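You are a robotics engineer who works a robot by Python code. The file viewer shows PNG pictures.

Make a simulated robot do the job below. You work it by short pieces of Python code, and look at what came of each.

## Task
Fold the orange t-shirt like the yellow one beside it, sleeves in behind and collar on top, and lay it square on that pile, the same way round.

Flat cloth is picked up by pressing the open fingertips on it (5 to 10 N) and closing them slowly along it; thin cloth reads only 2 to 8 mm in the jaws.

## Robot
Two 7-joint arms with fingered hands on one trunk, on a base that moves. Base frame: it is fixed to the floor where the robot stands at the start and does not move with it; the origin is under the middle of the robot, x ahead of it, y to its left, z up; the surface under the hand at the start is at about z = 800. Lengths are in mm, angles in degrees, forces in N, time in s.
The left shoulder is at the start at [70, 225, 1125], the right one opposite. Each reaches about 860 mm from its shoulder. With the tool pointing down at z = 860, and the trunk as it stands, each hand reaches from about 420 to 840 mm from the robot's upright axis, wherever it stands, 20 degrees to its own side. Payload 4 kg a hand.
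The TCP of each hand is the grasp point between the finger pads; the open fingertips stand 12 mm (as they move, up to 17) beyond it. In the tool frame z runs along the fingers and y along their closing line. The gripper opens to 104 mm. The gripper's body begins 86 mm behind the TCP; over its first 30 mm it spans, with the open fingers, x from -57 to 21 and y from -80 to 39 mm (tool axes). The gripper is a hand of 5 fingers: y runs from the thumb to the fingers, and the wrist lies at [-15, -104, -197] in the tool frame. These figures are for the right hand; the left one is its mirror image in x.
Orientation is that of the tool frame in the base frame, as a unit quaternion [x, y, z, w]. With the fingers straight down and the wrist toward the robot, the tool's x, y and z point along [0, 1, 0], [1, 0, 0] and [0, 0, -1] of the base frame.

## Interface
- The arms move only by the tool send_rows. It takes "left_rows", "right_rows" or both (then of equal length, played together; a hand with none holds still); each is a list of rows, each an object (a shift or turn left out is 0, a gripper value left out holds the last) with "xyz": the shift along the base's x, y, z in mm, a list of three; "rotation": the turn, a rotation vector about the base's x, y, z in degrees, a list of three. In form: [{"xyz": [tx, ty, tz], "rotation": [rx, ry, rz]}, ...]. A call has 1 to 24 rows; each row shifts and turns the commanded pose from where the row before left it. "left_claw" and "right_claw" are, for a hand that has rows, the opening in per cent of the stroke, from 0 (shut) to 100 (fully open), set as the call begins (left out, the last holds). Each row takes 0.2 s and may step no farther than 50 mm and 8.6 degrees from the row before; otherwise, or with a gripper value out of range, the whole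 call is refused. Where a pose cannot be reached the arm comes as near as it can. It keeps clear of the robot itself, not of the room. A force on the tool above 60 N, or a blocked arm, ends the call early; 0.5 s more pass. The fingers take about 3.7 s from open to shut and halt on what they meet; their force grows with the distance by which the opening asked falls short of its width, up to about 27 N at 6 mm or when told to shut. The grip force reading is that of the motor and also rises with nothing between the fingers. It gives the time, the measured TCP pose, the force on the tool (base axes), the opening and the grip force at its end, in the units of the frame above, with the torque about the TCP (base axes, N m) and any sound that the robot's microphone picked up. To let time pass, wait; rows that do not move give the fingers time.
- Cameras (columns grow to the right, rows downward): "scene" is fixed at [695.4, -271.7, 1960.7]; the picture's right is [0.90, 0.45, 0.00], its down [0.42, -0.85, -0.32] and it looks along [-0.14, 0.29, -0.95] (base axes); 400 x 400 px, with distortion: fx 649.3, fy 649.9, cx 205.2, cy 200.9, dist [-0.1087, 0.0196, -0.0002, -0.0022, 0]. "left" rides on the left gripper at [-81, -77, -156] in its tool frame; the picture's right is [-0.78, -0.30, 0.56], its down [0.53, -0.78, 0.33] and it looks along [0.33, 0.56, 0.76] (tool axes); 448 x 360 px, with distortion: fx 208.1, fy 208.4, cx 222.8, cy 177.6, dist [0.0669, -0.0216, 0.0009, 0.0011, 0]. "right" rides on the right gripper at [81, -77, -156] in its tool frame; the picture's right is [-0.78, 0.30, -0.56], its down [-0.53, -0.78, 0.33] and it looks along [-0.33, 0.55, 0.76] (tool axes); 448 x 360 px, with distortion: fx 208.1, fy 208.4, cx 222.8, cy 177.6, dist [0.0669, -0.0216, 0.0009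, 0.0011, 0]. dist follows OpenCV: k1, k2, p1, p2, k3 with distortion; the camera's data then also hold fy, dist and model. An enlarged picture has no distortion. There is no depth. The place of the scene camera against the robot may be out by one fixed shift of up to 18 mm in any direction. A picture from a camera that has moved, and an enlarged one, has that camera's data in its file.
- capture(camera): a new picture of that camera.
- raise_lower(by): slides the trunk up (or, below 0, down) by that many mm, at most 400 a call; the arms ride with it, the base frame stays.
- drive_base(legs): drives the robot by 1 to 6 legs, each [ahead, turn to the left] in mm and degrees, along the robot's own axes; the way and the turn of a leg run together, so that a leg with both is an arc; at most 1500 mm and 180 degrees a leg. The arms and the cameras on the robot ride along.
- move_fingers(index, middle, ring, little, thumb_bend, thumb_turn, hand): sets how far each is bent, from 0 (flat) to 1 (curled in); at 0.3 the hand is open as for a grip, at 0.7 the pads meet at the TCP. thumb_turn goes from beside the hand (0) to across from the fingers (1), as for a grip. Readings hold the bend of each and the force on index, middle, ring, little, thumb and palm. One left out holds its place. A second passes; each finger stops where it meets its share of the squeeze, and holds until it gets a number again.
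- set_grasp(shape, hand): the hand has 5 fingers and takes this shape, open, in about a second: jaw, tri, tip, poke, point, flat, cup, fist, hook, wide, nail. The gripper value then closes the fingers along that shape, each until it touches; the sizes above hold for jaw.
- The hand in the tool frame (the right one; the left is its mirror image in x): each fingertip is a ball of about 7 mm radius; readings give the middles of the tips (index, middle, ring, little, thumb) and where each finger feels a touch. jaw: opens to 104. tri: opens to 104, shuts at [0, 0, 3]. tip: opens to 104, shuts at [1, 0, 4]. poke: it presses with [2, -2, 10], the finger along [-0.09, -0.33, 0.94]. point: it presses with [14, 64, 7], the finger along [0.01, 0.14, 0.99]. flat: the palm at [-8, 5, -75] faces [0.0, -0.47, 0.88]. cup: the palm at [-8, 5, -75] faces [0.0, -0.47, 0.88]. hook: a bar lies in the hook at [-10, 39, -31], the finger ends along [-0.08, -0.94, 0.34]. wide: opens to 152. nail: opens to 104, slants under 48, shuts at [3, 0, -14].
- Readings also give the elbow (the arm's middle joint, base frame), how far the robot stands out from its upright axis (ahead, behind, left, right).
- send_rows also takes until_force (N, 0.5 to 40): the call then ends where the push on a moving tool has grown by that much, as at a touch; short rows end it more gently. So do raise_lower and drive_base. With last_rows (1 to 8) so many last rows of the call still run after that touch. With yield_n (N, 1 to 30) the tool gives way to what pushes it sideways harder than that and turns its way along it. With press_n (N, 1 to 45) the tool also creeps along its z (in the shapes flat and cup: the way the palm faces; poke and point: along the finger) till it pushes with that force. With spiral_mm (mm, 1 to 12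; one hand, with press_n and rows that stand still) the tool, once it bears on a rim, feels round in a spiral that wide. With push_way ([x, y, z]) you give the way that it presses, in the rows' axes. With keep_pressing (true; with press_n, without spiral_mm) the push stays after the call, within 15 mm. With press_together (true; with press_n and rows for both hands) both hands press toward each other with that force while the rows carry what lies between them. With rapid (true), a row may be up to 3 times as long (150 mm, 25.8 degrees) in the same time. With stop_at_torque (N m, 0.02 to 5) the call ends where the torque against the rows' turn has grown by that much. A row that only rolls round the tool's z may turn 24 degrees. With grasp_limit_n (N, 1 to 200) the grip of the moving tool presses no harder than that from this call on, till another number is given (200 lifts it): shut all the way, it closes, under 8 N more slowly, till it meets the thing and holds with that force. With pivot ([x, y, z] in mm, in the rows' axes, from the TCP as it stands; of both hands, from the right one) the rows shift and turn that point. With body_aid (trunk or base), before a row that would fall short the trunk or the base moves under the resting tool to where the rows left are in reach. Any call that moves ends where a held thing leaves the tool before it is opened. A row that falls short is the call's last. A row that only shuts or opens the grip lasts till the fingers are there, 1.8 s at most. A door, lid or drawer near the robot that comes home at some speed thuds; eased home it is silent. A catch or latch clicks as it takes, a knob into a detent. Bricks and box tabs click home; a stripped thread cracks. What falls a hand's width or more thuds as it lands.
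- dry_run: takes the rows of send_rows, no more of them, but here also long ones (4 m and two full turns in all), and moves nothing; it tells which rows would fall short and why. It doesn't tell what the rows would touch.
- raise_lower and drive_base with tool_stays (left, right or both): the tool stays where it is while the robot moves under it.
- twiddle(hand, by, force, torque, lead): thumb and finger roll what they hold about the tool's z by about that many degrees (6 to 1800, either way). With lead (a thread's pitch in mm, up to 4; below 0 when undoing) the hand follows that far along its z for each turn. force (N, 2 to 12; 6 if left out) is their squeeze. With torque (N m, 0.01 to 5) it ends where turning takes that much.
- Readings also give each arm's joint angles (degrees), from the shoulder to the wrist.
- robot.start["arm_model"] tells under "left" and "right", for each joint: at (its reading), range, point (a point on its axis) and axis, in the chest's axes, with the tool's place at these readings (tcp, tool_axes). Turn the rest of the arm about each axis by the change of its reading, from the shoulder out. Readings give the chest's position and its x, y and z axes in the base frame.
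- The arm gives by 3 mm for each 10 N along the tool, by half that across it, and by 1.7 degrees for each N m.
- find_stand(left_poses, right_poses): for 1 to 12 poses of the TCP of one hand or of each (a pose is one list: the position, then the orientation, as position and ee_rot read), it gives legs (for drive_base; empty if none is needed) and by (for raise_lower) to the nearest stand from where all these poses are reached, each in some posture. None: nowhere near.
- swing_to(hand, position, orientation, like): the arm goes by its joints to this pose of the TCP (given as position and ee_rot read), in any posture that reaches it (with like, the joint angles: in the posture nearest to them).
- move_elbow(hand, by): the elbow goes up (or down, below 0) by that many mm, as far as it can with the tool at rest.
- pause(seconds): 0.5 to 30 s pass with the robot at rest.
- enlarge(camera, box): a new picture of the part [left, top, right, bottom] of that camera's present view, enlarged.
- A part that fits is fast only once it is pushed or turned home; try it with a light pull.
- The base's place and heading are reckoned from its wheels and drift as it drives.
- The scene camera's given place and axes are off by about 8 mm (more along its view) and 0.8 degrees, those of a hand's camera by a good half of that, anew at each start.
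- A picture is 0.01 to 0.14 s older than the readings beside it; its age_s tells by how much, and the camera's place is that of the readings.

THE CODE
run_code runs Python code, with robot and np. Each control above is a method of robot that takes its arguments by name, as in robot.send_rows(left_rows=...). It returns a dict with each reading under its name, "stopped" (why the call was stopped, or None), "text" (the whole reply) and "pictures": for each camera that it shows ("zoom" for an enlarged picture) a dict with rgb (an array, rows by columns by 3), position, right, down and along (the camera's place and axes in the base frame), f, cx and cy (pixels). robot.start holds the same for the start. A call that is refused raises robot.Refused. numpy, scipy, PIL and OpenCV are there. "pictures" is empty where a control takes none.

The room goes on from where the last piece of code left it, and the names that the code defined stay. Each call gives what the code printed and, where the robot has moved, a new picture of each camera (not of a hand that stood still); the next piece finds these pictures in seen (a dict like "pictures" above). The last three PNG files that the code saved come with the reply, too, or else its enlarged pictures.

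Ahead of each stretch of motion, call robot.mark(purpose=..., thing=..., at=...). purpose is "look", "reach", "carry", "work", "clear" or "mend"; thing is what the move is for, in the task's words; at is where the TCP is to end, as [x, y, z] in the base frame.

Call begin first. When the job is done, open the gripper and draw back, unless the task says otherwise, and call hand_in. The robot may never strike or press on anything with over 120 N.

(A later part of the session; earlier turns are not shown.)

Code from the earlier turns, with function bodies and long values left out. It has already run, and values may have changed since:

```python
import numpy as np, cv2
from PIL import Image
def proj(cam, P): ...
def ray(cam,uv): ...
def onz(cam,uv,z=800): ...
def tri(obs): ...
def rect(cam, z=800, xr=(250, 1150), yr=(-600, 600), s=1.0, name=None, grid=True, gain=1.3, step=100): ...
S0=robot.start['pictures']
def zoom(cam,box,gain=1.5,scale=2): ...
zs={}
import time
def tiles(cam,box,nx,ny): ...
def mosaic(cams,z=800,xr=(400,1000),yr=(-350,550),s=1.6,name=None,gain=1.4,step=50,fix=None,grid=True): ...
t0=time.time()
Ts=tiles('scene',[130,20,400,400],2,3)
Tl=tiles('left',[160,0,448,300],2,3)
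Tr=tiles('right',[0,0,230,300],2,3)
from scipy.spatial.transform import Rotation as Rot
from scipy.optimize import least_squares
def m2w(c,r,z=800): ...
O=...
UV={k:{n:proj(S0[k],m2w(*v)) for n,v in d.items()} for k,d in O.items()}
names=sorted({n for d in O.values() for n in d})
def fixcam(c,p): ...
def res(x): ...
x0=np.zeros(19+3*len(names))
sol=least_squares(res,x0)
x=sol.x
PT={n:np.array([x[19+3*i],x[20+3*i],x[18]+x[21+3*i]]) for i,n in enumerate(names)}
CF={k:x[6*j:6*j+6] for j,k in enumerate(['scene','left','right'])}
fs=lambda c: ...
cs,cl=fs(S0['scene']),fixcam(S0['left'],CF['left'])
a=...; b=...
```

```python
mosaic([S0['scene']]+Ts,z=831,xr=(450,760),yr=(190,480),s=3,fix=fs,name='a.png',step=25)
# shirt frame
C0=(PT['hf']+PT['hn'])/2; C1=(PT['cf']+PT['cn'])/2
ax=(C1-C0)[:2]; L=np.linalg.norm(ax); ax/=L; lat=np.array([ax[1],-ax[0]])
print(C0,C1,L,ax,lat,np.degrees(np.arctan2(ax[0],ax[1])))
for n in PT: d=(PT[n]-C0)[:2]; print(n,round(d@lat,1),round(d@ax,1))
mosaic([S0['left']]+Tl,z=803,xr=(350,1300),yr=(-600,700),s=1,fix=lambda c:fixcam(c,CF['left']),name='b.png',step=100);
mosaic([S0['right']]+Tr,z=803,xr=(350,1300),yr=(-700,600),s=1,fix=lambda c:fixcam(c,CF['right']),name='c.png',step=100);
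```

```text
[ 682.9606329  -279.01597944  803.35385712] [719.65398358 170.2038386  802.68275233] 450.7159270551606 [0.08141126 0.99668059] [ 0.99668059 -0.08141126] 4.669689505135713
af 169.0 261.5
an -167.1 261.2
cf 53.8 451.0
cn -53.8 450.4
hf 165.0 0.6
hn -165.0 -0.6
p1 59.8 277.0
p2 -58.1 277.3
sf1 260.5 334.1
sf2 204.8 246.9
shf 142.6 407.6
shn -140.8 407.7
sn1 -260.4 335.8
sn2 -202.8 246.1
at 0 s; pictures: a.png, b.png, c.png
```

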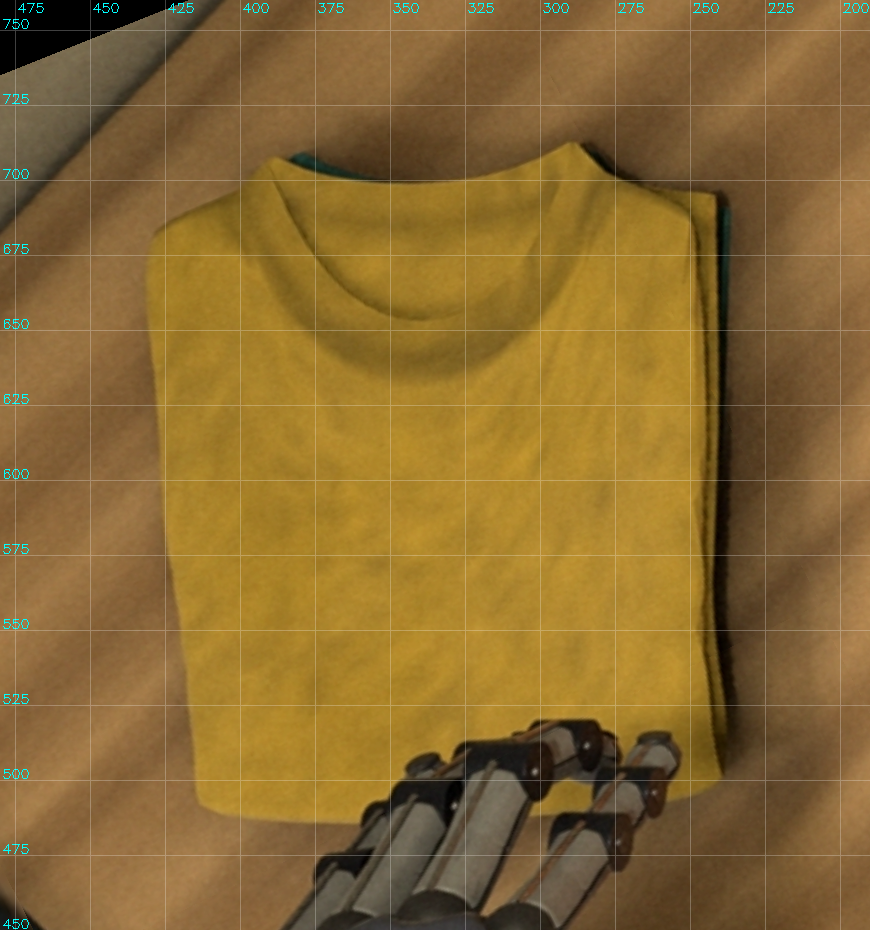

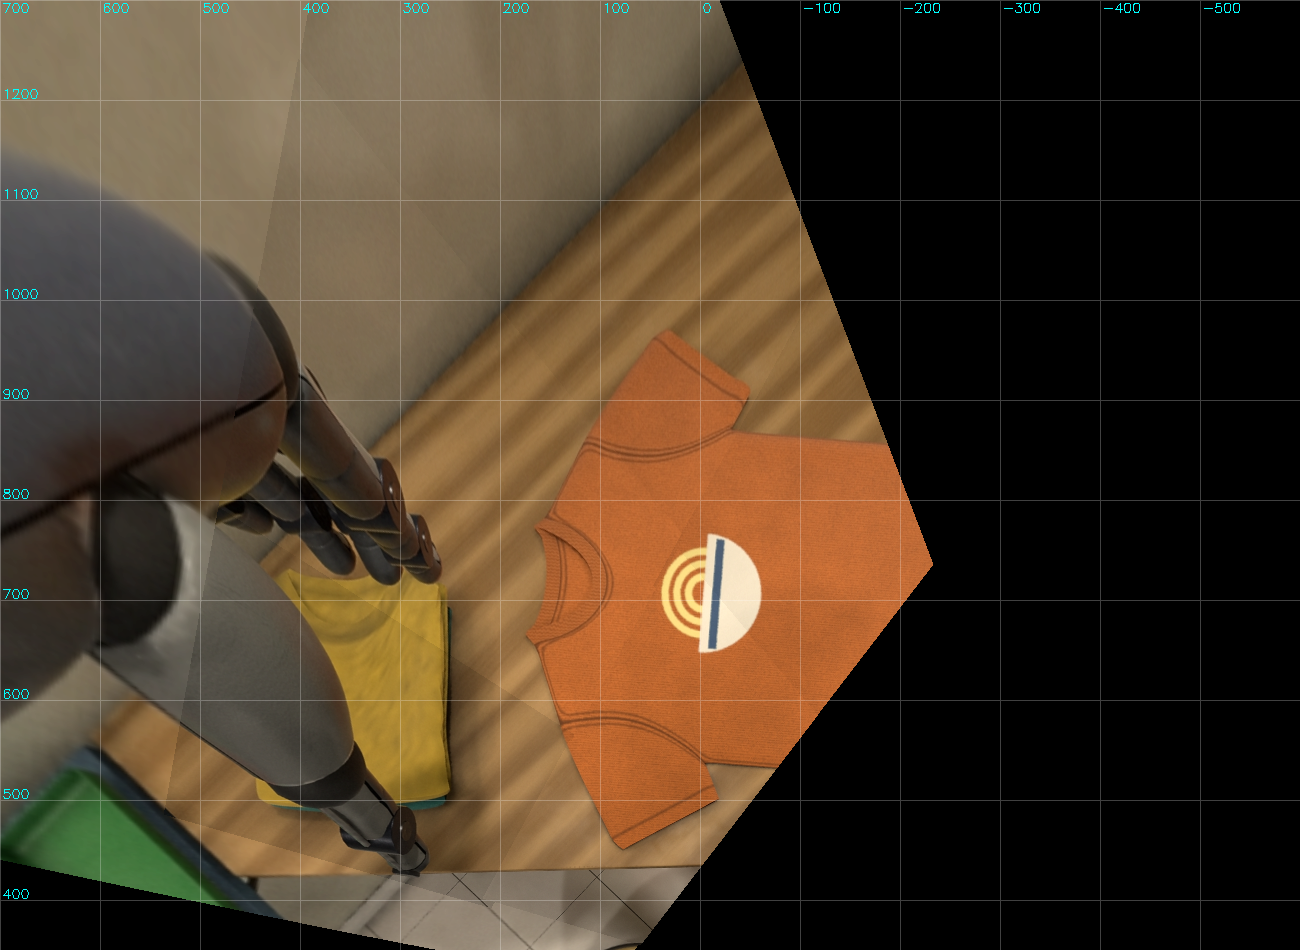

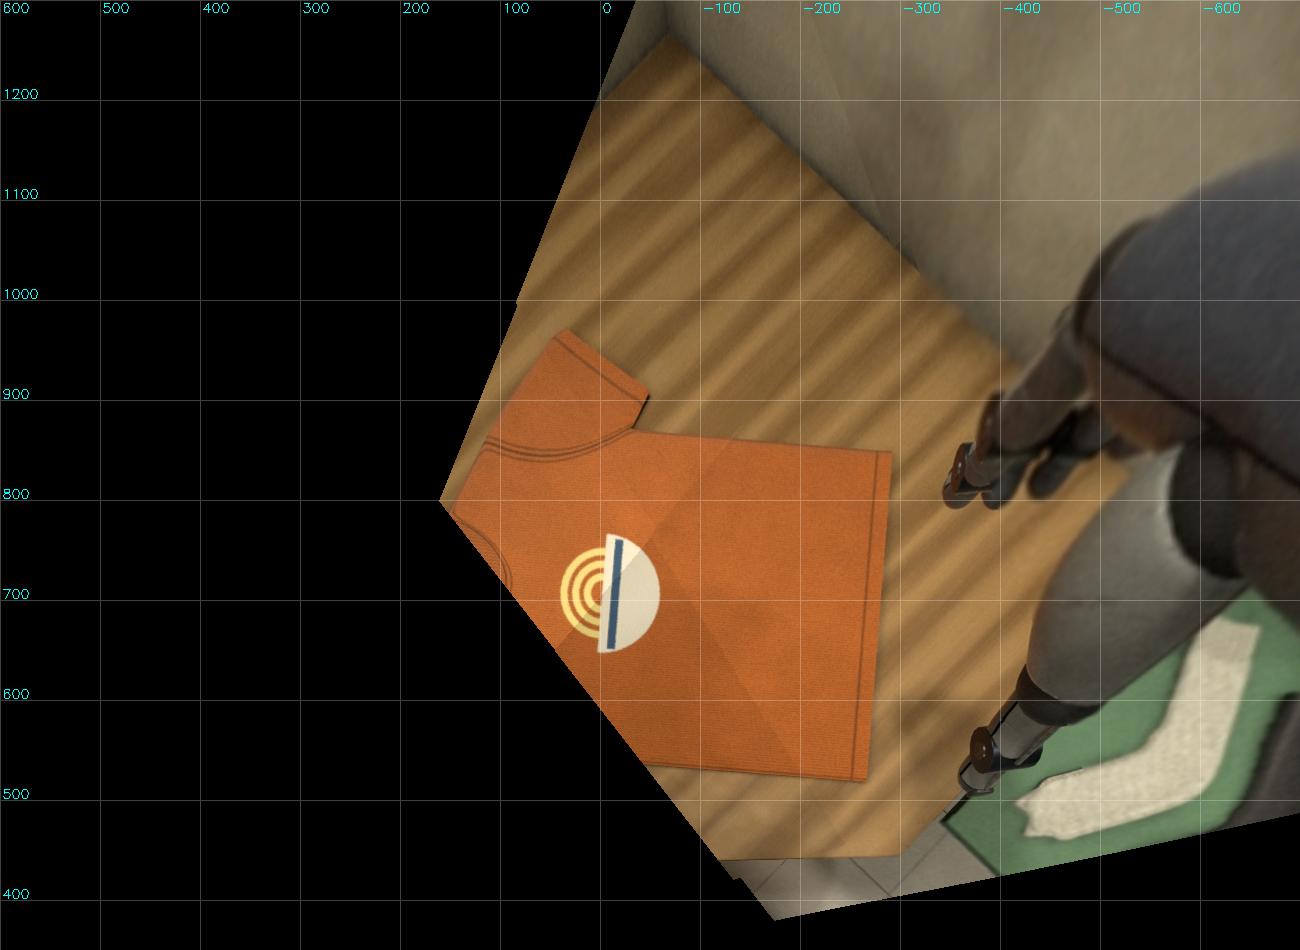

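```python
AM=robot.start['arm_model']
def fk(side,q):
    m=AM[side]; R=np.eye(3); t=np.zeros(3); pts=[];axs=[]
    for i in range(7):
        a=np.array(m['axis'][i]); p=np.array(m['point'][i])
        pts.append(R@p+t); axs.append(R@a)
        Ri=Rot.from_rotvec(a/np.linalg.norm(a)*np.radians(q[i]-m['at'][i])).as_matrix()
        t=R@(p-Ri@p)+t; R=R@Ri
    return R@np.array(m['tcp'])+t, R@np.array(m['tool_axes']).T, np.array(pts),np.array(axs)
R0=np.array([[0,1,0],[1,0,0],[0,0,-1.]]).T
def ori(yaw=0,pitch=0,roll=0):
    # pitch>0: fingers point ahead; roll>0 about the ahead axis (wrist leans to the right)
    return Rot.from_euler('z',yaw,degrees=True).as_matrix()@Rot.from_euler('x',roll,degrees=True).as_matrix()@Rot.from_euler('y',-pitch,degrees=True).as_matrix()@R0
def ik(side,P,R,q0,chest=(0,0,1124.7),head=0,it=60):
    H=Rot.from_euler('z',head,degrees=True).as_matrix()
    P=H.T@(np.array(P,float)-chest); R=H.T@R
    q=np.array(q0,float); rg=np.array(AM[side]['range']); mid=rg.mean(1); hw=(rg[:,1]-rg[:,0])/2
    for k in range(it):
        p,r,pts,axs=fk(side,q)
        e=np.r_[(P-p)/300,Rot.from_matrix(R@r.T).as_rotvec()]
        J=np.vstack([np.cross(axs,p-pts).T/300,axs.T])
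        Ji=J.T@np.linalg.inv(J@J.T+1e-3*np.eye(6))
        g=-((q-mid)/hw)**5*0.15
        dq=Ji@e+(np.eye(7)-np.linalg.pinv(J)@J)@g*(k<it-10)
        n=np.abs(dq).max(); dq*=min(1,0.2/max(n,1e-9))
        q=np.clip(q+np.degrees(dq),rg[:,0]+2,rg[:,1]-2)
    p,r,pts,axs=fk(side,q)
    return q,np.linalg.norm(P-p),np.degrees(Rot.from_matrix(R@r.T).magnitude()),H@pts[3]+chest,H@pts[5]+chest
def chain(side,poses,q0=None,**k):
    q=np.array(q0 if q0 is not None else AM[side]['at'])
    for nm,P,R in poses:
        q,ep,er,el,wr=ik(side,P,R,q,**k); print(f'{side:5} {nm:8}',np.round(P).astype(int),'err %.0f %.0f'%(ep,er),q.round().astype(int),'elb',el.round().astype(int),'wr',wr.round().astype(int))
    return q
def sp(u,v,z=815,C=C0,a=ax):
    return np.r_[C[:2]+u*np.array([a[1],-a[0]])+v*a,z]
for th,Cc in [(50,(700,-40)),(40,(720,-40))]:
    a=np.array([np.cos(np.radians(th)),np.sin(np.radians(th))]); Cn=np.array(Cc)-225*a
    print('---',th)
    for side,v,sg in (('left',405,1),('right',22,-1)):
        f=lambda u,v,z:sp(u,v,z,Cn,a)
        chain(side,[('pinch',sp(-91,v),ori(-4.7)),('up',f(-130,v,1170),ori(th-90,20)),('rev',f(130,v,975),ori(th-90,10)),('end',f(-75,v,830),ori(th-90,30)),('out',f(-130,v,880),ori(th-90,30)),
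          ('mid',f(-65*sg,225,815),ori(th-20*sg,0,-8*sg)),('midup',f(-65*sg,225,1080),ori(th-20*sg,10,-8*sg)),('pile',(685,339+65*sg,1060),ori(3-20*sg,25,-8*sg)),('pile2',(505,328+65*sg,860),ori(3-20*sg,30,-8*sg))])
```

```text
--- 50
left  pinch    [625 132 815] err 0 0 [ 66  35 -76  93  41 -68  56] elb [ 329  399 1016] wr [ 522  156 1012]
left  up       [ 716  181 1170] err 0 0 [ 94  33 -56  62  88 -68 -14] elb [ 353  393 1154] wr [ 599  299 1320]
left  rev      [915  14 975] err 122 2 [ 85  -3 -64  16  84 -47 -30] elb [ 398  189 1103] wr [ 699  111 1104]
left  end      [758 146 830] err 0 0 [ 53  26 -45  56  90 -33 -46] elb [322 355 955] wr [623 279 949]
left  out      [716 181 880] err 0 0 [ 50  36 -41  74  83 -38 -32] elb [288 410 959] wr [581 315 999]
left  mid      [650   2 815] err 0 0 [ 53   1 -53  73   7 -92  79] elb [342 216 937] wr [ 539  -14 1008]
left  midup    [ 650    2 1080] err 0 0 [ 100    7  -81   77   48 -101   94] elb [ 395  247 1183] wr [ 512  -33 1252]
left  pile     [ 685  404 1060] err 0 0 [ 80  64 -62  76  96 -46  -7] elb [ 227  515 1106] wr [ 525  488 1191]
left  pile2    [505 393 860] err 0 0 [ 44  93 -74 111  84   6   5] elb [  74  556 1128] wr [333 478 975]
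right pinch    [ 594 -250  815] err 0 0 [  74   53  -89  102 -136   62 -114] elb [ 277 -476 1067] wr [ 489 -256 1012]
right up       [ 470 -112 1170] err 0 0 [ 147   18 -112  113  -89  102  -62] elb [ 250 -308 1390] wr [ 333  -17 1320]
right rev      [ 669 -279  975] err 0 0 [ 106   38 -109   89 -125   82  -85] elb [ 332 -415 1193] wr [ 554 -202 1151]
right end      [ 512 -147  830] err 0 0 [ 103    5 -139  113 -129  102  -22] elb [ 395 -239 1182] wr [358 -37 949]
right out      [ 470 -112  880] err 0 0 [ 113   -5 -136  120 -114  102  -16] elb [ 376 -185 1242] wr [315  -2 999]
right mid      [750 -82 815] err 79 14 [  87    1 -145   15 -162  -65  -75] elb [ 399 -222 1093] wr [ 701 -193 1026]
right midup    [ 750  -82 1080] err 46 7 [ 103    1 -145    4 -162  -84  -63] elb [ 396 -218 1181] wr [ 699 -222 1248]
right pile     [ 685  274 1060] err 67 5 [ 81 -21 -50  42  18 -56  43] elb [ 371  -92 1092] wr [ 564  132 1187]
right pile2    [505 263 860] err 0 0 [ 49 -11 -79  86 -12 -70  74] elb [ 316 -144  919] wr [343 160 975]
--- 40
left  pinch    [625 132 815] err 0 0 [ 66  35 -76  93  41 -68  56] elb [ 329  399 1016] wr [ 522  156 1012]
left  up       [ 774  175 1170] err 4 0 [104  12 -45  12  89 -75 -51] elb [ 383  278 1216] wr [ 675  311 1318]
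left  rev      [941 -24 975] err 164 4 [ 84  -6 -56  15  81 -51 -41] elb [ 396  176 1101] wr [ 695   94 1105]
left  end      [810 133 830] err 18 0 [ 72   6 -26   4  99 -52 -90] elb [ 389  249 1042] wr [684 279 950]
left  out      [774 175 880] err 903 180 [ 168  -21  -34    4   89 -113 -170] elb [ 117   96 1426] wr [ 176  -16 1709]
left  mid      [678  10 815] err 883 125 [ 168  -21  -35    4   90 -107 -170] elb [ 117   96 1426] wr [ 176  -16 1709]
left  midup    [ 678   10 1080] err 644 132 [ 168  -21  -40    4   88 -107 -170] elb [ 118   95 1425] wr [ 177  -18 1708]
left  pile     [ 685  404 1060] err 855 157 [ 168  -21  -40    4   89 -106 -170] elb [ 118   95 1425] wr [ 177  -18 1708]
left  pile2    [505 393 860] err 963 159 [ 168  -21  -39    4   91  -99 -170] elb [ 118   95 1425] wr [ 177  -17 1709]
right pinch    [ 594 -250  815] err 0 0 [  74   53  -89  102 -136   62 -114] elb [ 277 -476 1067] wr [ 489 -256 1012]
right up       [ 481  -71 1170] err 0 0 [ 147    5 -115   99  -81  104  -57] elb [ 256 -234 1398] wr [ 363   46 1320]
right rev      [ 648 -270  975] err 0 0 [ 109   35 -113   90 -120   89  -74] elb [ 339 -397 1209] wr [ 548 -175 1151]
right end      [ 516 -113  830] err 0 0 [ 101   -3 -135  101 -116  105  -22] elb [ 395 -191 1174] wr [383  22 949]
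right out      [481 -71 880] err 0 0 [ 111  -11 -132  105 -103  105  -19] elb [ 375 -146 1225] wr [348  64 999]
right mid      [762 -90 815] err 76 15 [  87    2 -145   15 -162  -60  -68] elb [ 399 -225 1092] wr [ 701 -199 1025]
right midup    [ 762  -90 1080] err 48 9 [ 108    4 -145   15 -162  -73  -58] elb [ 389 -239 1208] wr [ 697 -226 1251]
right pile     [ 685  274 1060] err 166 39 [ 133  -21 -145   47 -162  -13   18] elb [ 304  -96 1319] wr [ 545   99 1302]
right pile2    [505 263 860] err 0 0 [  92  -17 -119   86 -162   67  -58] elb [ 380 -110 1124] wr [343 160 975]
at 0 s; pictures: none, as the robot has not moved
```

```python
def rod(a,t):
    K=np.array([[0,-a[2],a[1]],[a[2],0,-a[0]],[-a[1],a[0],0]]); return np.eye(3)+np.sin(t)*K+(1-np.cos(t))*(K@K)
for s_ in AM:
    m=AM[s_]; m['A']=np.array(m['axis'])/np.linalg.norm(m['axis'],axis=1)[:,None]; m['P']=np.array(m['point'])
def fk(side,q):
    m=AM[side]; R=np.eye(3); t=np.zeros(3); pts=np.zeros((7,3));axs=np.zeros((7,3))
    for i in range(7):
        a=m['A'][i]; p=m['P'][i]; pts[i]=R@p+t; axs[i]=R@a
        Ri=rod(a,np.radians(q[i]-m['at'][i])); t=R@(p-Ri@p)+t; R=R@Ri
    return R@np.array(m['tcp'])+t, R@np.array(m['tool_axes']).T, pts,axs
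def rel(side,P,R,chest,head):
    H=rod([0,0,1],np.radians(head)); m=AM[side]
    w=H.T@(np.array(P,float)+R@np.array([15 if side=='left' else -15,-104,-197])-chest)
    S=m['P'][1]; d=w-S; D=np.linalg.norm(d); n=d/D
    hd=H.T@R@np.array([0,0.6015,0.799])
    if D>640: return D,0,None
    a=(330.6**2-310.7**2+D*D)/(2*D); r=np.sqrt(330.6**2-a*a)
    out=np.cross([0,0,1],n); out/=np.linalg.norm(out); up=np.cross(n,out); out*= (1 if side=='left' else -1)
    fl=[]
    for sw in (-30,0,30):
        e=S+a*n+r*(np.cos(np.radians(sw))*out+np.sin(np.radians(sw))*up)
        fl.append(np.degrees(np.arccos((w-e)@hd/310.7)))
    return D,np.array(fl),w
def poses_for(side,th,Cc,toe=18):
    sg=1 if side=='left' else -1; v=405 if sg>0 else 22
    a=np.array([np.cos(np.radians(th)),np.sin(np.radians(th))]); Cn=np.array(Cc)-225*a
    f=lambda u,v,z:sp(u,v,z,Cn,a)
    s1=[('pinch',sp(-91,v),ori(-4.7)),('up',f(-60,v,1160),ori(th-90,30)),('rev',f(150,v,975),ori(th-90,25)),('end',f(-75,v,830),ori(th-90,30)),('out',f(-110,v,880),ori(th-90,30))]
    s2=[('mid',f(-65*sg,225,815),ori(th-toe*sg,0,-5*sg)),('midup',f(-65*sg,225,1060),ori(th-toe*sg-10,15,-5*sg)),('pile',(685,339+65*sg,1060),ori(3-toe*sg,25,-5*sg)),('pile2',(505,328+65*sg,860),ori(3-toe*sg,30,-5*sg))]
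    return s1,s2
for th,Cc,bx,hd,dz in [(65,(640,-30),100,0,0),(65,(640,-30),130,15,0),(75,(620,-30),130,15,0),(85,(620,-50),130,15,0),(60,(650,-30),130,10,50)]:
    print('---',th,Cc,bx,hd,dz)
    for side in ('left','right'):
        s1,s2=poses_for(side,th,Cc)
        print(side,' | '.join('%s %d %s'%(nm,*(lambda r:(r[0],np.round(r[1]).astype(int)))(rel(side,P,R,np.array([bx,0,1124.7+dz]),hd))) for nm,P,R in s1+s2))
```

```text
--- 65 (640, -30) 100 0 0
left pinch 377 [81 67 50] | up 362 [70 47 22] | rev 532 [45 31 16] | end 361 [34 30 38] | out 312 [41 33 37] | mid 439 [119 105  85] | midup 413 [142 129 107] | pile 436 [56 34 16] | pile2 324 [40 13 14]
right pinch 340 [80 66 49] | up 239 [155 136 109] | rev 353 [94 86 72] | end 249 [119 126 120] | out 206 [136 139 125] | mid 563 [74 60 50] | midup 521 [74 58 49] | pile 549 [73 65 53] | pile2 455 [86 87 80]
--- 65 (640, -30) 130 15 0
left pinch 407 [79 65 48] | up 389 [69 46 23] | rev 563 [42 29 15] | end 387 [33 29 35] | out 339 [41 32 35] | mid 468 [115 102  84] | midup 441 [136 124 104] | pile 455 [56 34 16] | pile2 333 [37 11 15]
right pinch 265 [81 67 53] | up 184 [176 155 125] | rev 268 [99 90 76] | end 201 [136 143 130] | out 161 [161 150 123] | mid 477 [74 54 37] | midup 437 [74 53 41] | pile 476 [89 80 65] | pile2 407 [101 102  93]
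--- 75 (620, -30) 130 15 0
left pinch 407 [79 65 48] | up 329 [84 62 39] | rev 509 [52 40 27] | end 328 [47 51 57] | out 273 [55 55 59] | mid 475 [122 108  89] | midup 458 [145 133 113] | pile 455 [56 34 16] | pile2 333 [37 11 15]
right pinch 265 [81 67 53] | up 169 [150 121  91] | rev 283 [87 77 64] | end 186 [ 99 119 132] | out 132 [135 150 142] | mid 481 [78 58 43] | midup 448 [77 59 48] | pile 476 [89 80 65] | pile2 407 [101 102  93]
--- 85 (620, -50) 130 15 0
left pinch 407 [79 65 48] | up 301 [105  85  62] | rev 478 [63 54 41] | end 301 [69 76 80] | out 245 [79 84 86] | mid 514 [124 111  93] | midup 507 [147 136 119] | pile 455 [56 34 16] | pile2 333 [37 11 15]
right pinch 265 [81 67 53] | up 188 [99 70 40] | rev 324 [72 60 47] | end 199 [42 59 79] | out 141 [40 53 74] | mid 499 [84 66 51] | midup 476 [84 68 60] | pile 476 [89 80 65] | pile2 407 [101 102  93]
--- 60 (650, -30) 130 10 50
left pinch 405 [74 63 48] | up 387 [61 38 15] | rev 573 [35 23  9] | end 426 [23 18 29] | out 377 [30 21 29] | mid 465 [108  96  79] | midup 410 [132 120 100] | pile 434 [52 30 10] | pile2 349 [35  9 18]
right pinch 303 [74 63 53] | up 178 [173 157 128] | rev 286 [99 95 84] | end 267 [135 138 122] | out 229 [153 145 120] | mid 507 [68 49 34] | midup 441 [69 47 33] | pile 490 [82 75 62] | pile2 441 [93 95 89]
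at 0 s; pictures: none, as the robot has not moved
```

```python
ST=robot.start
def pose(side,st=None):
    st=st or ST
    return np.array(st[side+'_position'],float),Rot.from_quat(st[side+'_ee_rot']).as_matrix()
def torows(p0,R0_,seq):
    rows=[]
    for P,R in seq:
        rows.append({'xyz':[float(v) for v in np.array(P)-p0],'rotation':[float(v) for v in np.degrees(Rot.from_matrix(R@R0_.T).as_rotvec())]}); p0=np.array(P,float);R0_=R
    return rows
def dry(Ls,Rs):
    k={}
    if Ls: k['left_rows']=torows(*pose('left'),Ls)
    if Rs: k['right_rows']=torows(*pose('right'),Rs)
    r=robot.dry_run(**k); print(r['text']); return r
for th,Cc in [(72,(650,-30)),(65,(660,-30))]:
    sl,_=poses_for('left',th,Cc); sr,_=poses_for('right',th,Cc)
    print(th); r=dry([(P,R) for n,P,R in sl],[(P,R) for n,P,R in sr])
def tobase(seq,b,hd,dz):
    H=rod([0,0,1],np.radians(hd)); return [(H.T@(np.array(P,float)-[b[0],b[1],dz]),H.T@R) for n,P,R in seq]
for th,Cc,b,hd,dz,toe in [(72,(650,-30),(140,10),12,100,18),(65,(660,-30),(140,10),12,100,18),(72,(650,-30),(140,10),12,100,10),(72,(650,-30),(140,10),12,100,0)]:
    _,sl=poses_for('left',th,Cc,toe); _,sr=poses_for('right',th,Cc,toe)
    print(th,toe); r=dry(tobase(sl,b,hd,dz),tobase(sr,b,hd,dz))
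print(r.keys())
```

```text
72
every row is in reach
left fingertips at the last pose, as now bent (base frame): [[648.0, 154.0, 907.0], [655.0, 169.0, 906.0], [659.0, 186.0, 910.0], [652.0, 204.0, 925.0], [553.0, 191.0, 849.0]]
right fingertips at the last pose, as now bent (base frame): [[534.0, -199.0, 907.0], [530.0, -216.0, 906.0], [523.0, -232.0, 910.0], [507.0, -242.0, 925.0], [435.0, -174.0, 849.0]]
65
left hand would fall short: row 3 (row 3: the arm is stretched; short by 12.0 mm and 0.0 degrees; another posture of the arm reaches the last pose; with body_aid the robot looks for a place from which the rows are in reach)
left fingertips at the last pose, as now bent (base frame): [[681.0, 152.0, 907.0], [689.0, 167.0, 906.0], [695.0, 183.0, 910.0], [690.0, 202.0, 925.0], [591.0, 201.0, 849.0]]
right fingertips at the last pose, as now bent (base frame): [[524.0, -184.0, 907.0], [518.0, -200.0, 906.0], [509.0, -214.0, 910.0], [492.0, -223.0, 925.0], [429.0, -146.0, 849.0]]
72 18
right hand would fall short: row 1, 2, 3 (row 1: joint 7 at its end (1 is at the shoulder); short by 173.0 mm and 40.0 degrees; another posture of the arm reaches the last pose; with body_aid the robot looks for a place from which the rows are in reach)
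left fingertips at the last pose, as now bent (base frame): [[481.0, 272.0, 787.0], [490.0, 286.0, 785.0], [497.0, 302.0, 788.0], [493.0, 322.0, 801.0], [391.0, 319.0, 729.0]]
right fingertips at the last pose, as now bent (base frame): [[460.0, 183.0, 787.0], [464.0, 167.0, 785.0], [465.0, 149.0, 787.0], [456.0, 132.0, 801.0], [359.0, 166.0, 729.0]]
65 18
right hand would fall short: row 1, 2, 3 (row 1: joint 7 at its end (1 is at the shoulder); short by 155.0 mm and 34.0 degrees; another posture of the arm reaches the last pose; with body_aid the robot looks for a place from which the rows are in reach)
left fingertips at the last pose, as now bent (base frame): [[481.0, 272.0, 787.0], [490.0, 287.0, 785.0], [497.0, 303.0, 788.0], [493.0, 322.0, 801.0], [391.0, 319.0, 729.0]]
right fingertips at the last pose, as now bent (base frame): [[460.0, 183.0, 787.0], [464.0, 167.0, 785.0], [465.0, 149.0, 787.0], [456.0, 132.0, 801.0], [359.0, 166.0, 729.0]]
72 10
right hand would fall short: row 1, 2, 3 (row 1: joint 7 at its end (1 is at the shoulder); short by 147.0 mm and 30.0 degrees; another posture of the arm reaches the last pose; with body_aid the robot looks for a place from which the rows are in reach)
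left fingertips at the last pose, as now bent (base frame): [[484.0, 278.0, 787.0], [491.0, 294.0, 785.0], [495.0, 311.0, 788.0], [489.0, 330.0, 801.0], [388.0, 312.0, 729.0]]
right fingertips at the last pose, as now bent (base frame): [[461.0, 176.0, 787.0], [463.0, 159.0, 785.0], [461.0, 142.0, 787.0], [450.0, 126.0, 801.0], [359.0, 173.0, 729.0]]
72 0
left hand would fall short: row 2 (row 2: the arm would meet the robot's body; short by 55.0 mm and 3.0 degrees; another posture of the arm reaches the last pose; with body_aid the robot looks for a place from which the rows are in reach)
right hand would fall short: row 1, 2, 4 (row 1: joint 7 at its end (1 is at the shoulder); short by 99.0 mm and 18.0 degrees; the last pose is in reach with the trunk moved by -300.0 mm; with body_aid the robot looks for a place from which the rows are in reach)
left fingertips at the last pose, as now bent (base frame): [[487.0, 287.0, 787.0], [491.0, 304.0, 785.0], [492.0, 321.0, 788.0], [483.0, 339.0, 801.0], [387.0, 304.0, 729.0]]
right fingertips at the last pose, as now bent (base frame): [[461.0, 167.0, 787.0], [460.0, 150.0, 785.0], [455.0, 133.0, 787.0], [441.0, 119.0, 801.0], [360.0, 182.0, 729.0]]
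dict_keys(['stopped', 'text', 'left hand would fall short', 'right hand would fall short', 'left fingertips at the last pose, as now bent (base frame)', 'right fingertips at the last pose, as now bent (base frame)', 'pictures'])
at 0 s; pictures: scene
```

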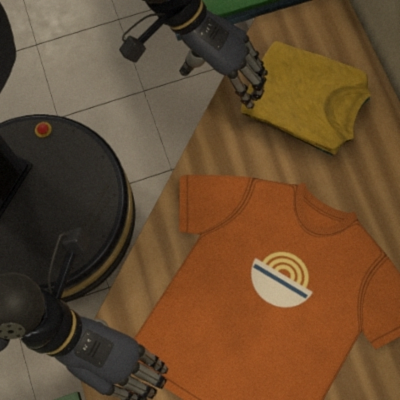

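```python
from scipy.spatial.transform import Slerp
from scipy.interpolate import PchipInterpolator
def show(r,full=False):
    global ST
    if 'left_position' in r: ST=r
    if full: print(r['text']); return r
    print('t',r.get('t'),'stopped',r.get('stopped'))
    for s in ('left','right'):
        if s+'_position' in r: print(' ',s,r[s+'_position'],'F',r[s+'_force'],'w',r[s+'_gripper_width'],'g',r[s+'_gripper_force'],'ff',r.get(s+'_finger forces'),'q',np.round(r[s+'_joint angles']).astype(int).tolist())
    return r
def path(start,way,n,ease=0.6,knots=None):
    # smooth path through way points, n rows
    Ps=np.array([start[0]]+[np.array(p,float) for p,_ in way]); Rs=Rot.from_matrix([start[1]]+[r for _,r in way])
    if knots is None:
        d=np.linalg.norm(np.diff(Ps,axis=0),axis=1)+np.array([np.degrees((Rs[i+1]*Rs[i].inv()).magnitude())*2 for i in range(len(way))])+1e-6
        knots=np.r_[0,np.cumsum(d)]/d.sum()
    t=np.linspace(0,1,n+1)[1:]; t=np.clip((1-ease)*t+ease*(3*t*t-2*t**3),0,1)
    knots=np.array(knots,float); knots[-1]=1
    Pi=PchipInterpolator(knots,Ps)(t); Ri=Slerp(knots,Rs)(t).as_matrix()
    return list(zip(Pi,Ri))
def go(L=None,R=None,n=8,ease=0.6,knots=None,test=False,hold=0,starts=None,**k):
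    for s,w in (('left',L),('right',R)):
        if w is not None:
            st=starts[s] if starts else pose(s)
            rows=torows(*st,path(st,w,n,ease,knots))+[{'xyz':[0,0,0]}]*hold
            k[s+'_rows']=rows
    if test:
        r=robot.dry_run(**{a:b for a,b in k.items() if a.endswith('_rows')}); print(r['text'].split('fingertips')[0]); 
        print('max step',[(round(max(np.linalg.norm(x['xyz']) for x in k[a]),1),round(max(np.linalg.norm(x.get('rotation',[0])) for x in k[a]),1)) for a in k if a.endswith('_rows')]); return r
    return show(robot.send_rows(**k))
YAW0=-4.7
PL=sp(-90,405,845); PR=sp(-90,22,845); print(PL,PR)
robot.mark(purpose='reach',thing='orange t-shirt, shoulder and hem on the near fold line',at=[float(v) for v in sp(-90,405,815)])
r=go([(PL,ori(YAW0))],[(PR,ori(YAW0))],n=10,left_claw=40,right_claw=40)
print(r['text'])
```

```text
[626.23093896 131.96667448 845.        ] [ 595.05042709 -249.76199313  845.        ]
t 2.6 stopped None
  left [625.8, 131.9, 844.8] F [0.0, -0.8, 1.4] w 42.1 g 0.0 ff [0.0, 0.0, 0.0, 0.1, 0.1, 0.0] q [70, 36, -76, 94, 44, -70, 56]
  right [594.5, -249.7, 844.1] F [0.3, 1.0, -0.1] w 41.9 g 0.2 ff [0.0, 0.0, 0.1, 0.0, 0.0, 0.0] q [57, 50, -61, 103, -138, 74, -126]
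t: 2.6
left_position: [625.8, 131.9, 844.8]
left_ee_rot: [0.734, 0.679, -0.001, 0.0]
left_force: [0.0, -0.8, 1.4]
left_torque: [0.17, 0.05, -0.02]
left_gripper_width: 42.1
left_gripper_force: 0.0
left_shape: jaw
left_bend: [0.55, 0.54, 0.54, 0.54, 0.53, 1.0]
left_finger forces: [0.0, 0.0, 0.0, 0.1, 0.1, 0.0]
left_fingertips: [[-6.0, 26.0, 3.4], [12.0, 28.3, 3.7], [26.9, 29.3, 0.3], [41.8, 29.9, -11.6], [0.7, -28.3, 2.9]]
left_joint angles: [69.9, 35.7, -76.3, 94.1, 44.0, -70.4, 56.2]
left_elbow: [334.0, 402.0, 1033.0]
right_position: [594.5, -249.7, 844.1]
right_ee_rot: [0.737, 0.676, -0.001, -0.001]
right_force: [0.3, 1.0, -0.1]
right_torque: [-0.21, -0.05, 0.09]
right_gripper_width: 41.9
right_gripper_force: 0.2
right_shape: jaw
right_bend: [0.54, 0.55, 0.54, 0.54, 0.53, 1.0]
right_finger forces: [0.0, 0.0, 0.1, 0.0, 0.0, 0.0]
right_fingertips: [[6.2, 28.0, 4.4], [-11.1, 27.2, 2.7], [-27.2, 29.1, 0.3], [-42.0, 30.7, -12.5], [0.1, -27.6, 3.0]]
right_joint angles: [57.1, 50.1, -61.0, 103.2, -138.5, 74.2, -126.2]
right_elbow: [264.0, -467.0, 1011.0]
left joints allow a turn about the tool's z of: [120.0, -130.0]
right joints allow a turn about the tool's z of: [310.0, -30.0]
trunk travel left (down, up): [-620.0, 320.0]
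robot x, y, heading: [-0.3, 1.0, 0.1]
stands out: [690.0, 270.0, 480.0, 540.0]
chest position: [0.1, 0.1, 1124.6]
chest axes: [[1.0, 0.0, 0.0], [0.0, 1.0, -0.0001], [0.0, 0.0001, 1.0]]
at 3 s; pictures: scene, right, left
```

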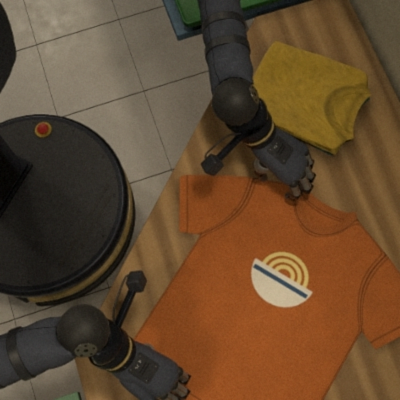

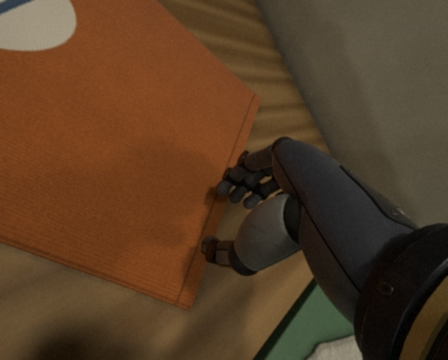

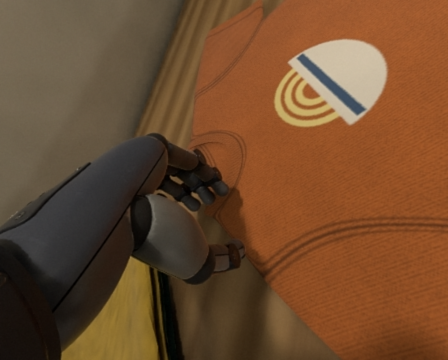

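```python
S1=dict(seen)
def markpts(im,pts,xr,yr,s,col=(0,255,0)):
    for p in pts: cv2.circle(im,(int((yr[1]-p[1])*s),int((xr[1]-p[0])*s)),int(7*s),col,1)
    return im
def tips(side,st=None):
    st=st or ST; P,R=pose(side,st); return np.array(st[side+'_fingertips'])@R.T+P
ims=[]
for side,xr,yr in (('left',(500,800),(-50,250)),('right',(480,780),(-350,-50))):
    im=mosaic([S1[side]],z=803,xr=xr,yr=yr,s=2.5,fix=lambda c:fixcam(c,CF[side]))
    markpts(im,tips(side),xr,yr,2.5)
    for p in PT.values(): cv2.circle(im,(int((yr[1]-p[1])*2.5),int((xr[1]-p[0])*2.5)),3,(0,0,255),-1)
    ims.append(im)
Image.fromarray(np.hstack(ims)).save('a.png')
Ts1=tiles('scene',[240,30,385,165],1,1)
mosaic(Ts1,z=831,xr=(450,800),yr=(190,520),s=2.5,fix=fs,name='b.png',step=25);
```

```text
at 3 s; pictures: a.png, b.png
```

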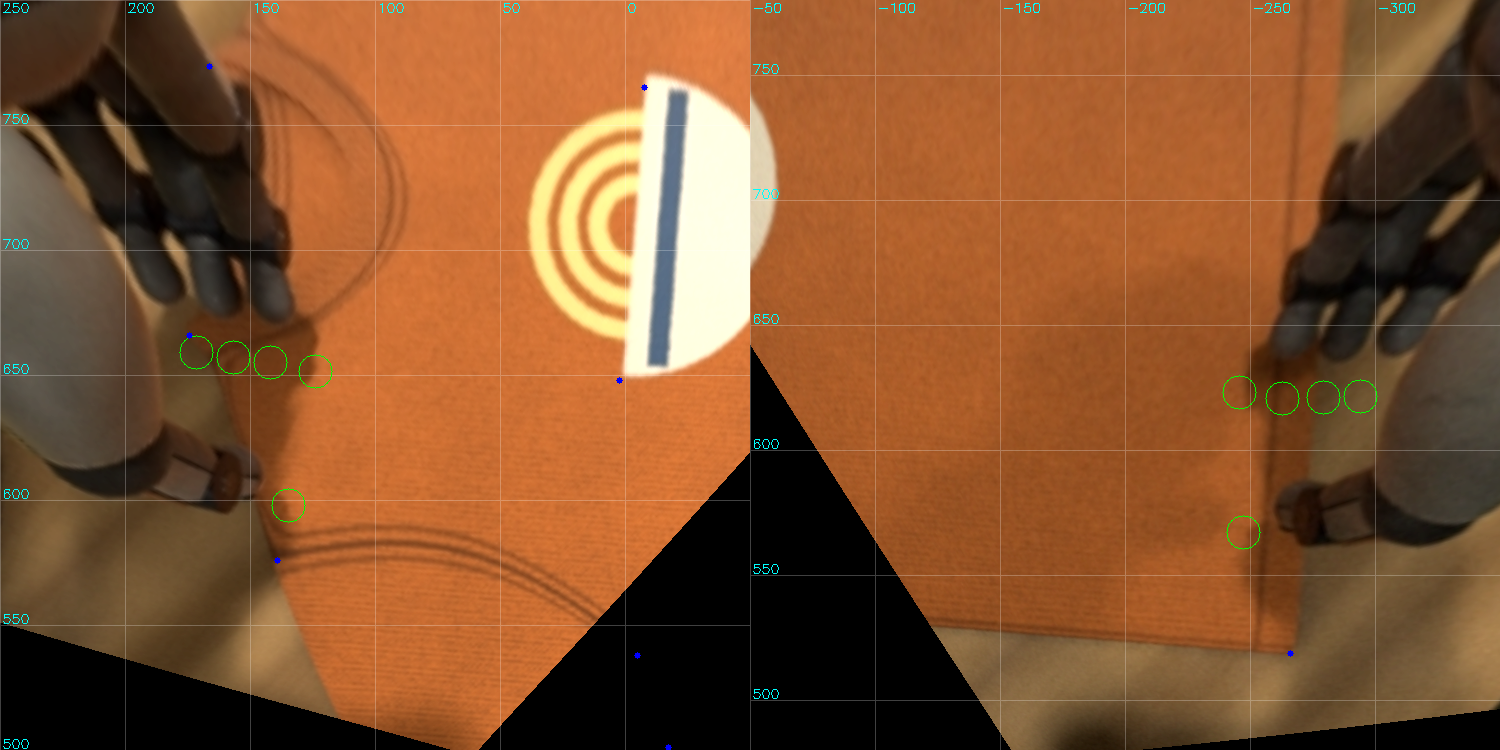

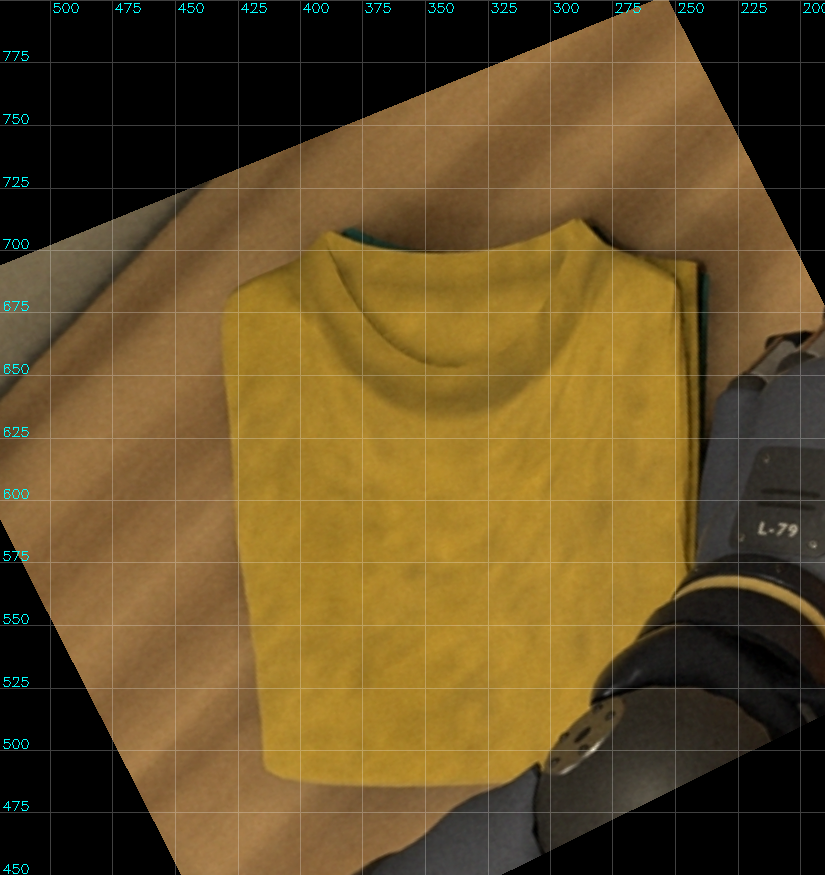

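```python
PL=sp(-88,399,822); PR=sp(-89,24,822)
r=go([(PL,ori(YAW0))],[(PR,ori(YAW0))],n=3)
Z=[{'xyz':[0,0,0]}]
r=show(robot.send_rows(left_rows=Z*6,right_rows=Z*6,press_n=7)); print(r['text'])
```

```text
t 3.7 stopped None
  left [628.1, 125.6, 822.2] F [0.4, 0.2, 0.7] w 42.1 g 0.0 ff [0.0, 0.0, 0.0, 0.1, 0.0, 0.0] q [68, 34, -77, 92, 41, -68, 57]
  right [596.2, -247.8, 822.0] F [-0.6, 1.2, -0.7] w 41.9 g 0.0 ff [0.0, 0.0, 0.1, 0.0, 0.1, 0.1] q [55, 50, -62, 102, -140, 71, -126]
t 5.4 stopped None
  left [627.5, 125.6, 813.8] F [1.2, -1.4, 3.1] w 42.2 g 0.0 ff [0.0, 0.0, 0.1, 0.0, 0.0, 0.0] q [67, 34, -77, 92, 40, -67, 57]
  right [596.8, -247.4, 813.1] F [0.0, 0.1, 8.2] w 40.7 g 0.1 ff [0.0, 0.1, 0.0, 0.1, 0.0, 0.0] q [54, 49, -62, 101, -142, 70, -126]
t: 5.4
left_position: [627.5, 125.6, 813.8]
left_ee_rot: [0.737, 0.676, 0.004, 0.003]
left_force: [1.2, -1.4, 3.1]
left_mean force: [0.77, -0.71, 1.75]
left_torque: [-0.04, 0.13, -0.02]
left_gripper_width: 42.2
left_gripper_force: 0.0
left_shape: jaw
left_bend: [0.54, 0.54, 0.54, 0.54, 0.53, 1.0]
left_finger forces: [0.0, 0.0, 0.1, 0.0, 0.0, 0.0]
left_fingertips: [[-6.0, 26.0, 3.4], [12.0, 28.3, 3.7], [26.9, 29.3, 0.3], [41.8, 29.9, -11.6], [0.7, -28.3, 2.9]]
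left_joint angles: [66.9, 34.1, -77.3, 91.7, 40.4, -67.2, 56.8]
left_elbow: [333.0, 394.0, 1017.0]
right_position: [596.8, -247.4, 813.1]
right_ee_rot: [0.734, 0.679, 0.004, 0.0]
right_force: [0.0, 0.1, 8.2]
right_mean force: [-0.02, 0.39, 3.31]
right_torque: [-0.08, 0.12, 0.0]
right_gripper_width: 40.7
right_gripper_force: 0.1
right_shape: jaw
right_bend: [0.54, 0.55, 0.54, 0.54, 0.55, 1.0]
right_finger forces: [0.0, 0.1, 0.0, 0.1, 0.0, 0.0]
right_fingertips: [[6.2, 28.0, 4.4], [-10.8, 26.8, 4.3], [-26.4, 27.8, 0.0], [-42.0, 30.7, -12.5], [0.1, -27.6, 3.0]]
right_joint angles: [54.3, 49.4, -62.4, 101.0, -141.5, 69.6, -125.5]
right_elbow: [261.0, -464.0, 999.0]
left joints allow a turn about the tool's z of: [120.0, -120.0]
right joints allow a turn about the tool's z of: [170.0, -30.0]
trunk travel left (down, up): [-620.0, 320.0]
robot x, y, heading: [-0.3, 1.0, 0.1]
stands out: [690.0, 270.0, 470.0, 540.0]
chest position: [-1.2, 0.2, 1124.7]
chest axes: [[1.0, -0.0001, 0.0012], [0.0001, 1.0, -0.0002], [-0.0012, 0.0002, 1.0]]
at 5 s; pictures: scene, right, left
```

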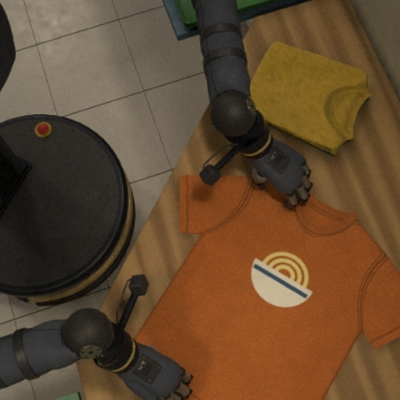

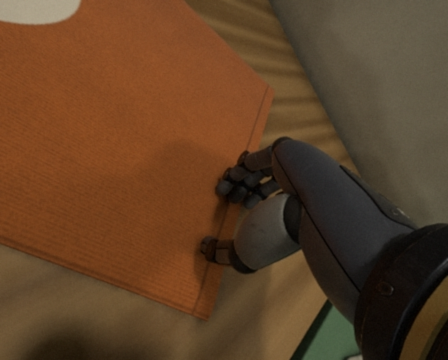

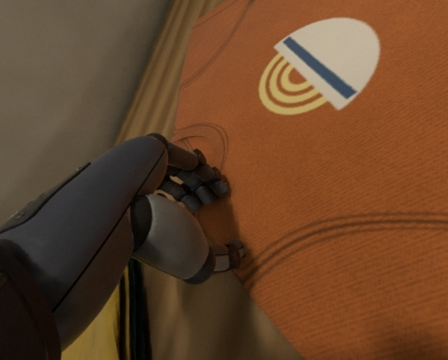

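```python
r=show(robot.send_rows(left_rows=Z*4,right_rows=Z*4,press_n=7))
r=show(robot.send_rows(left_rows=Z*10,right_rows=Z*10,press_n=7,left_claw=0,right_claw=0)); print(r['text'])
_,a=zoom('left',[160,150,300,290]); _,b=zoom('right',[150,150,290,290]); Image.fromarray(np.hstack([a,b])).save('a.png')
```

```text
t 6.7 stopped None
  left [627.7, 125.5, 814.0] F [0.5, -1.3, 6.0] w 40.9 g 0.1 ff [0.1, 0.1, 0.0, 0.0, 0.0, 0.0] q [67, 34, -77, 92, 40, -67, 57]
  right [596.8, -247.5, 813.0] F [0.0, 0.2, 6.8] w 42.4 g 0.0 ff [0.0, 0.1, 0.0, 0.0, 0.0, 0.0] q [54, 49, -62, 101, -142, 70, -126]
t 10.8 stopped None
  left [627.8, 125.0, 814.5] F [-0.3, 0.0, 7.1] w 0.0 g 26.5 ff [0.0, 0.0, 0.0, 0.0, 0.1, 0.0] q [67, 34, -77, 92, 40, -67, 57]
  right [596.1, -247.5, 813.6] F [-0.9, 0.7, 6.9] w 0.0 g 26.8 ff [0.1, 0.0, 0.0, 0.1, 0.0, 0.0] q [54, 49, -62, 101, -142, 70, -126]
t: 10.8
left_position: [627.8, 125.0, 814.5]
left_ee_rot: [0.737, 0.676, 0.004, 0.003]
left_force: [-0.3, 0.0, 7.1]
left_mean force: [-0.27, 0.09, 7.04]
left_torque: [0.07, -0.03, -0.01]
left_gripper_width: 0.0
left_gripper_force: 26.5
left_shape: jaw
left_bend: [0.67, 0.7, 0.72, 0.72, 0.7, 1.0]
left_finger forces: [0.0, 0.0, 0.0, 0.0, 0.1, 0.0]
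left_fingertips: [[-7.1, 5.0, 5.0], [12.9, 4.9, 5.3], [27.8, -0.4, 0.7], [43.2, 1.8, -11.5], [0.2, -10.5, 4.0]]
left_joint angles: [66.8, 34.0, -77.2, 91.6, 40.2, -67.2, 56.8]
left_elbow: [333.0, 393.0, 1017.0]
right_position: [596.1, -247.5, 813.6]
right_ee_rot: [0.733, 0.68, 0.003, 0.001]
right_force: [-0.9, 0.7, 6.9]
right_mean force: [-0.96, 0.67, 6.84]
right_torque: [-0.04, 0.09, 0.0]
right_gripper_width: 0.0
right_gripper_force: 26.8
right_shape: jaw
right_bend: [0.69, 0.71, 0.72, 0.72, 0.7, 1.0]
right_finger forces: [0.1, 0.0, 0.0, 0.1, 0.0, 0.0]
right_fingertips: [[7.1, 4.1, 4.3], [-9.9, 3.1, 4.5], [-27.4, 0.2, 1.3], [-43.1, 2.1, -12.8], [-0.6, -8.0, 4.2]]
right_joint angles: [54.4, 49.4, -62.5, 101.1, -141.5, 69.7, -125.5]
right_elbow: [261.0, -464.0, 999.0]
left joints allow a turn about the tool's z of: [120.0, -120.0]
right joints allow a turn about the tool's z of: [180.0, -30.0]
trunk travel left (down, up): [-620.0, 320.0]
robot x, y, heading: [-0.3, 1.0, 0.1]
stands out: [670.0, 270.0, 470.0, 540.0]
chest position: [-1.7, 0.2, 1124.6]
chest axes: [[1.0, 0.0, 0.0018], [0.0, 1.0, -0.0002], [-0.0018, 0.0002, 1.0]]
at 11 s; pictures: scene, right, left, a.png
```

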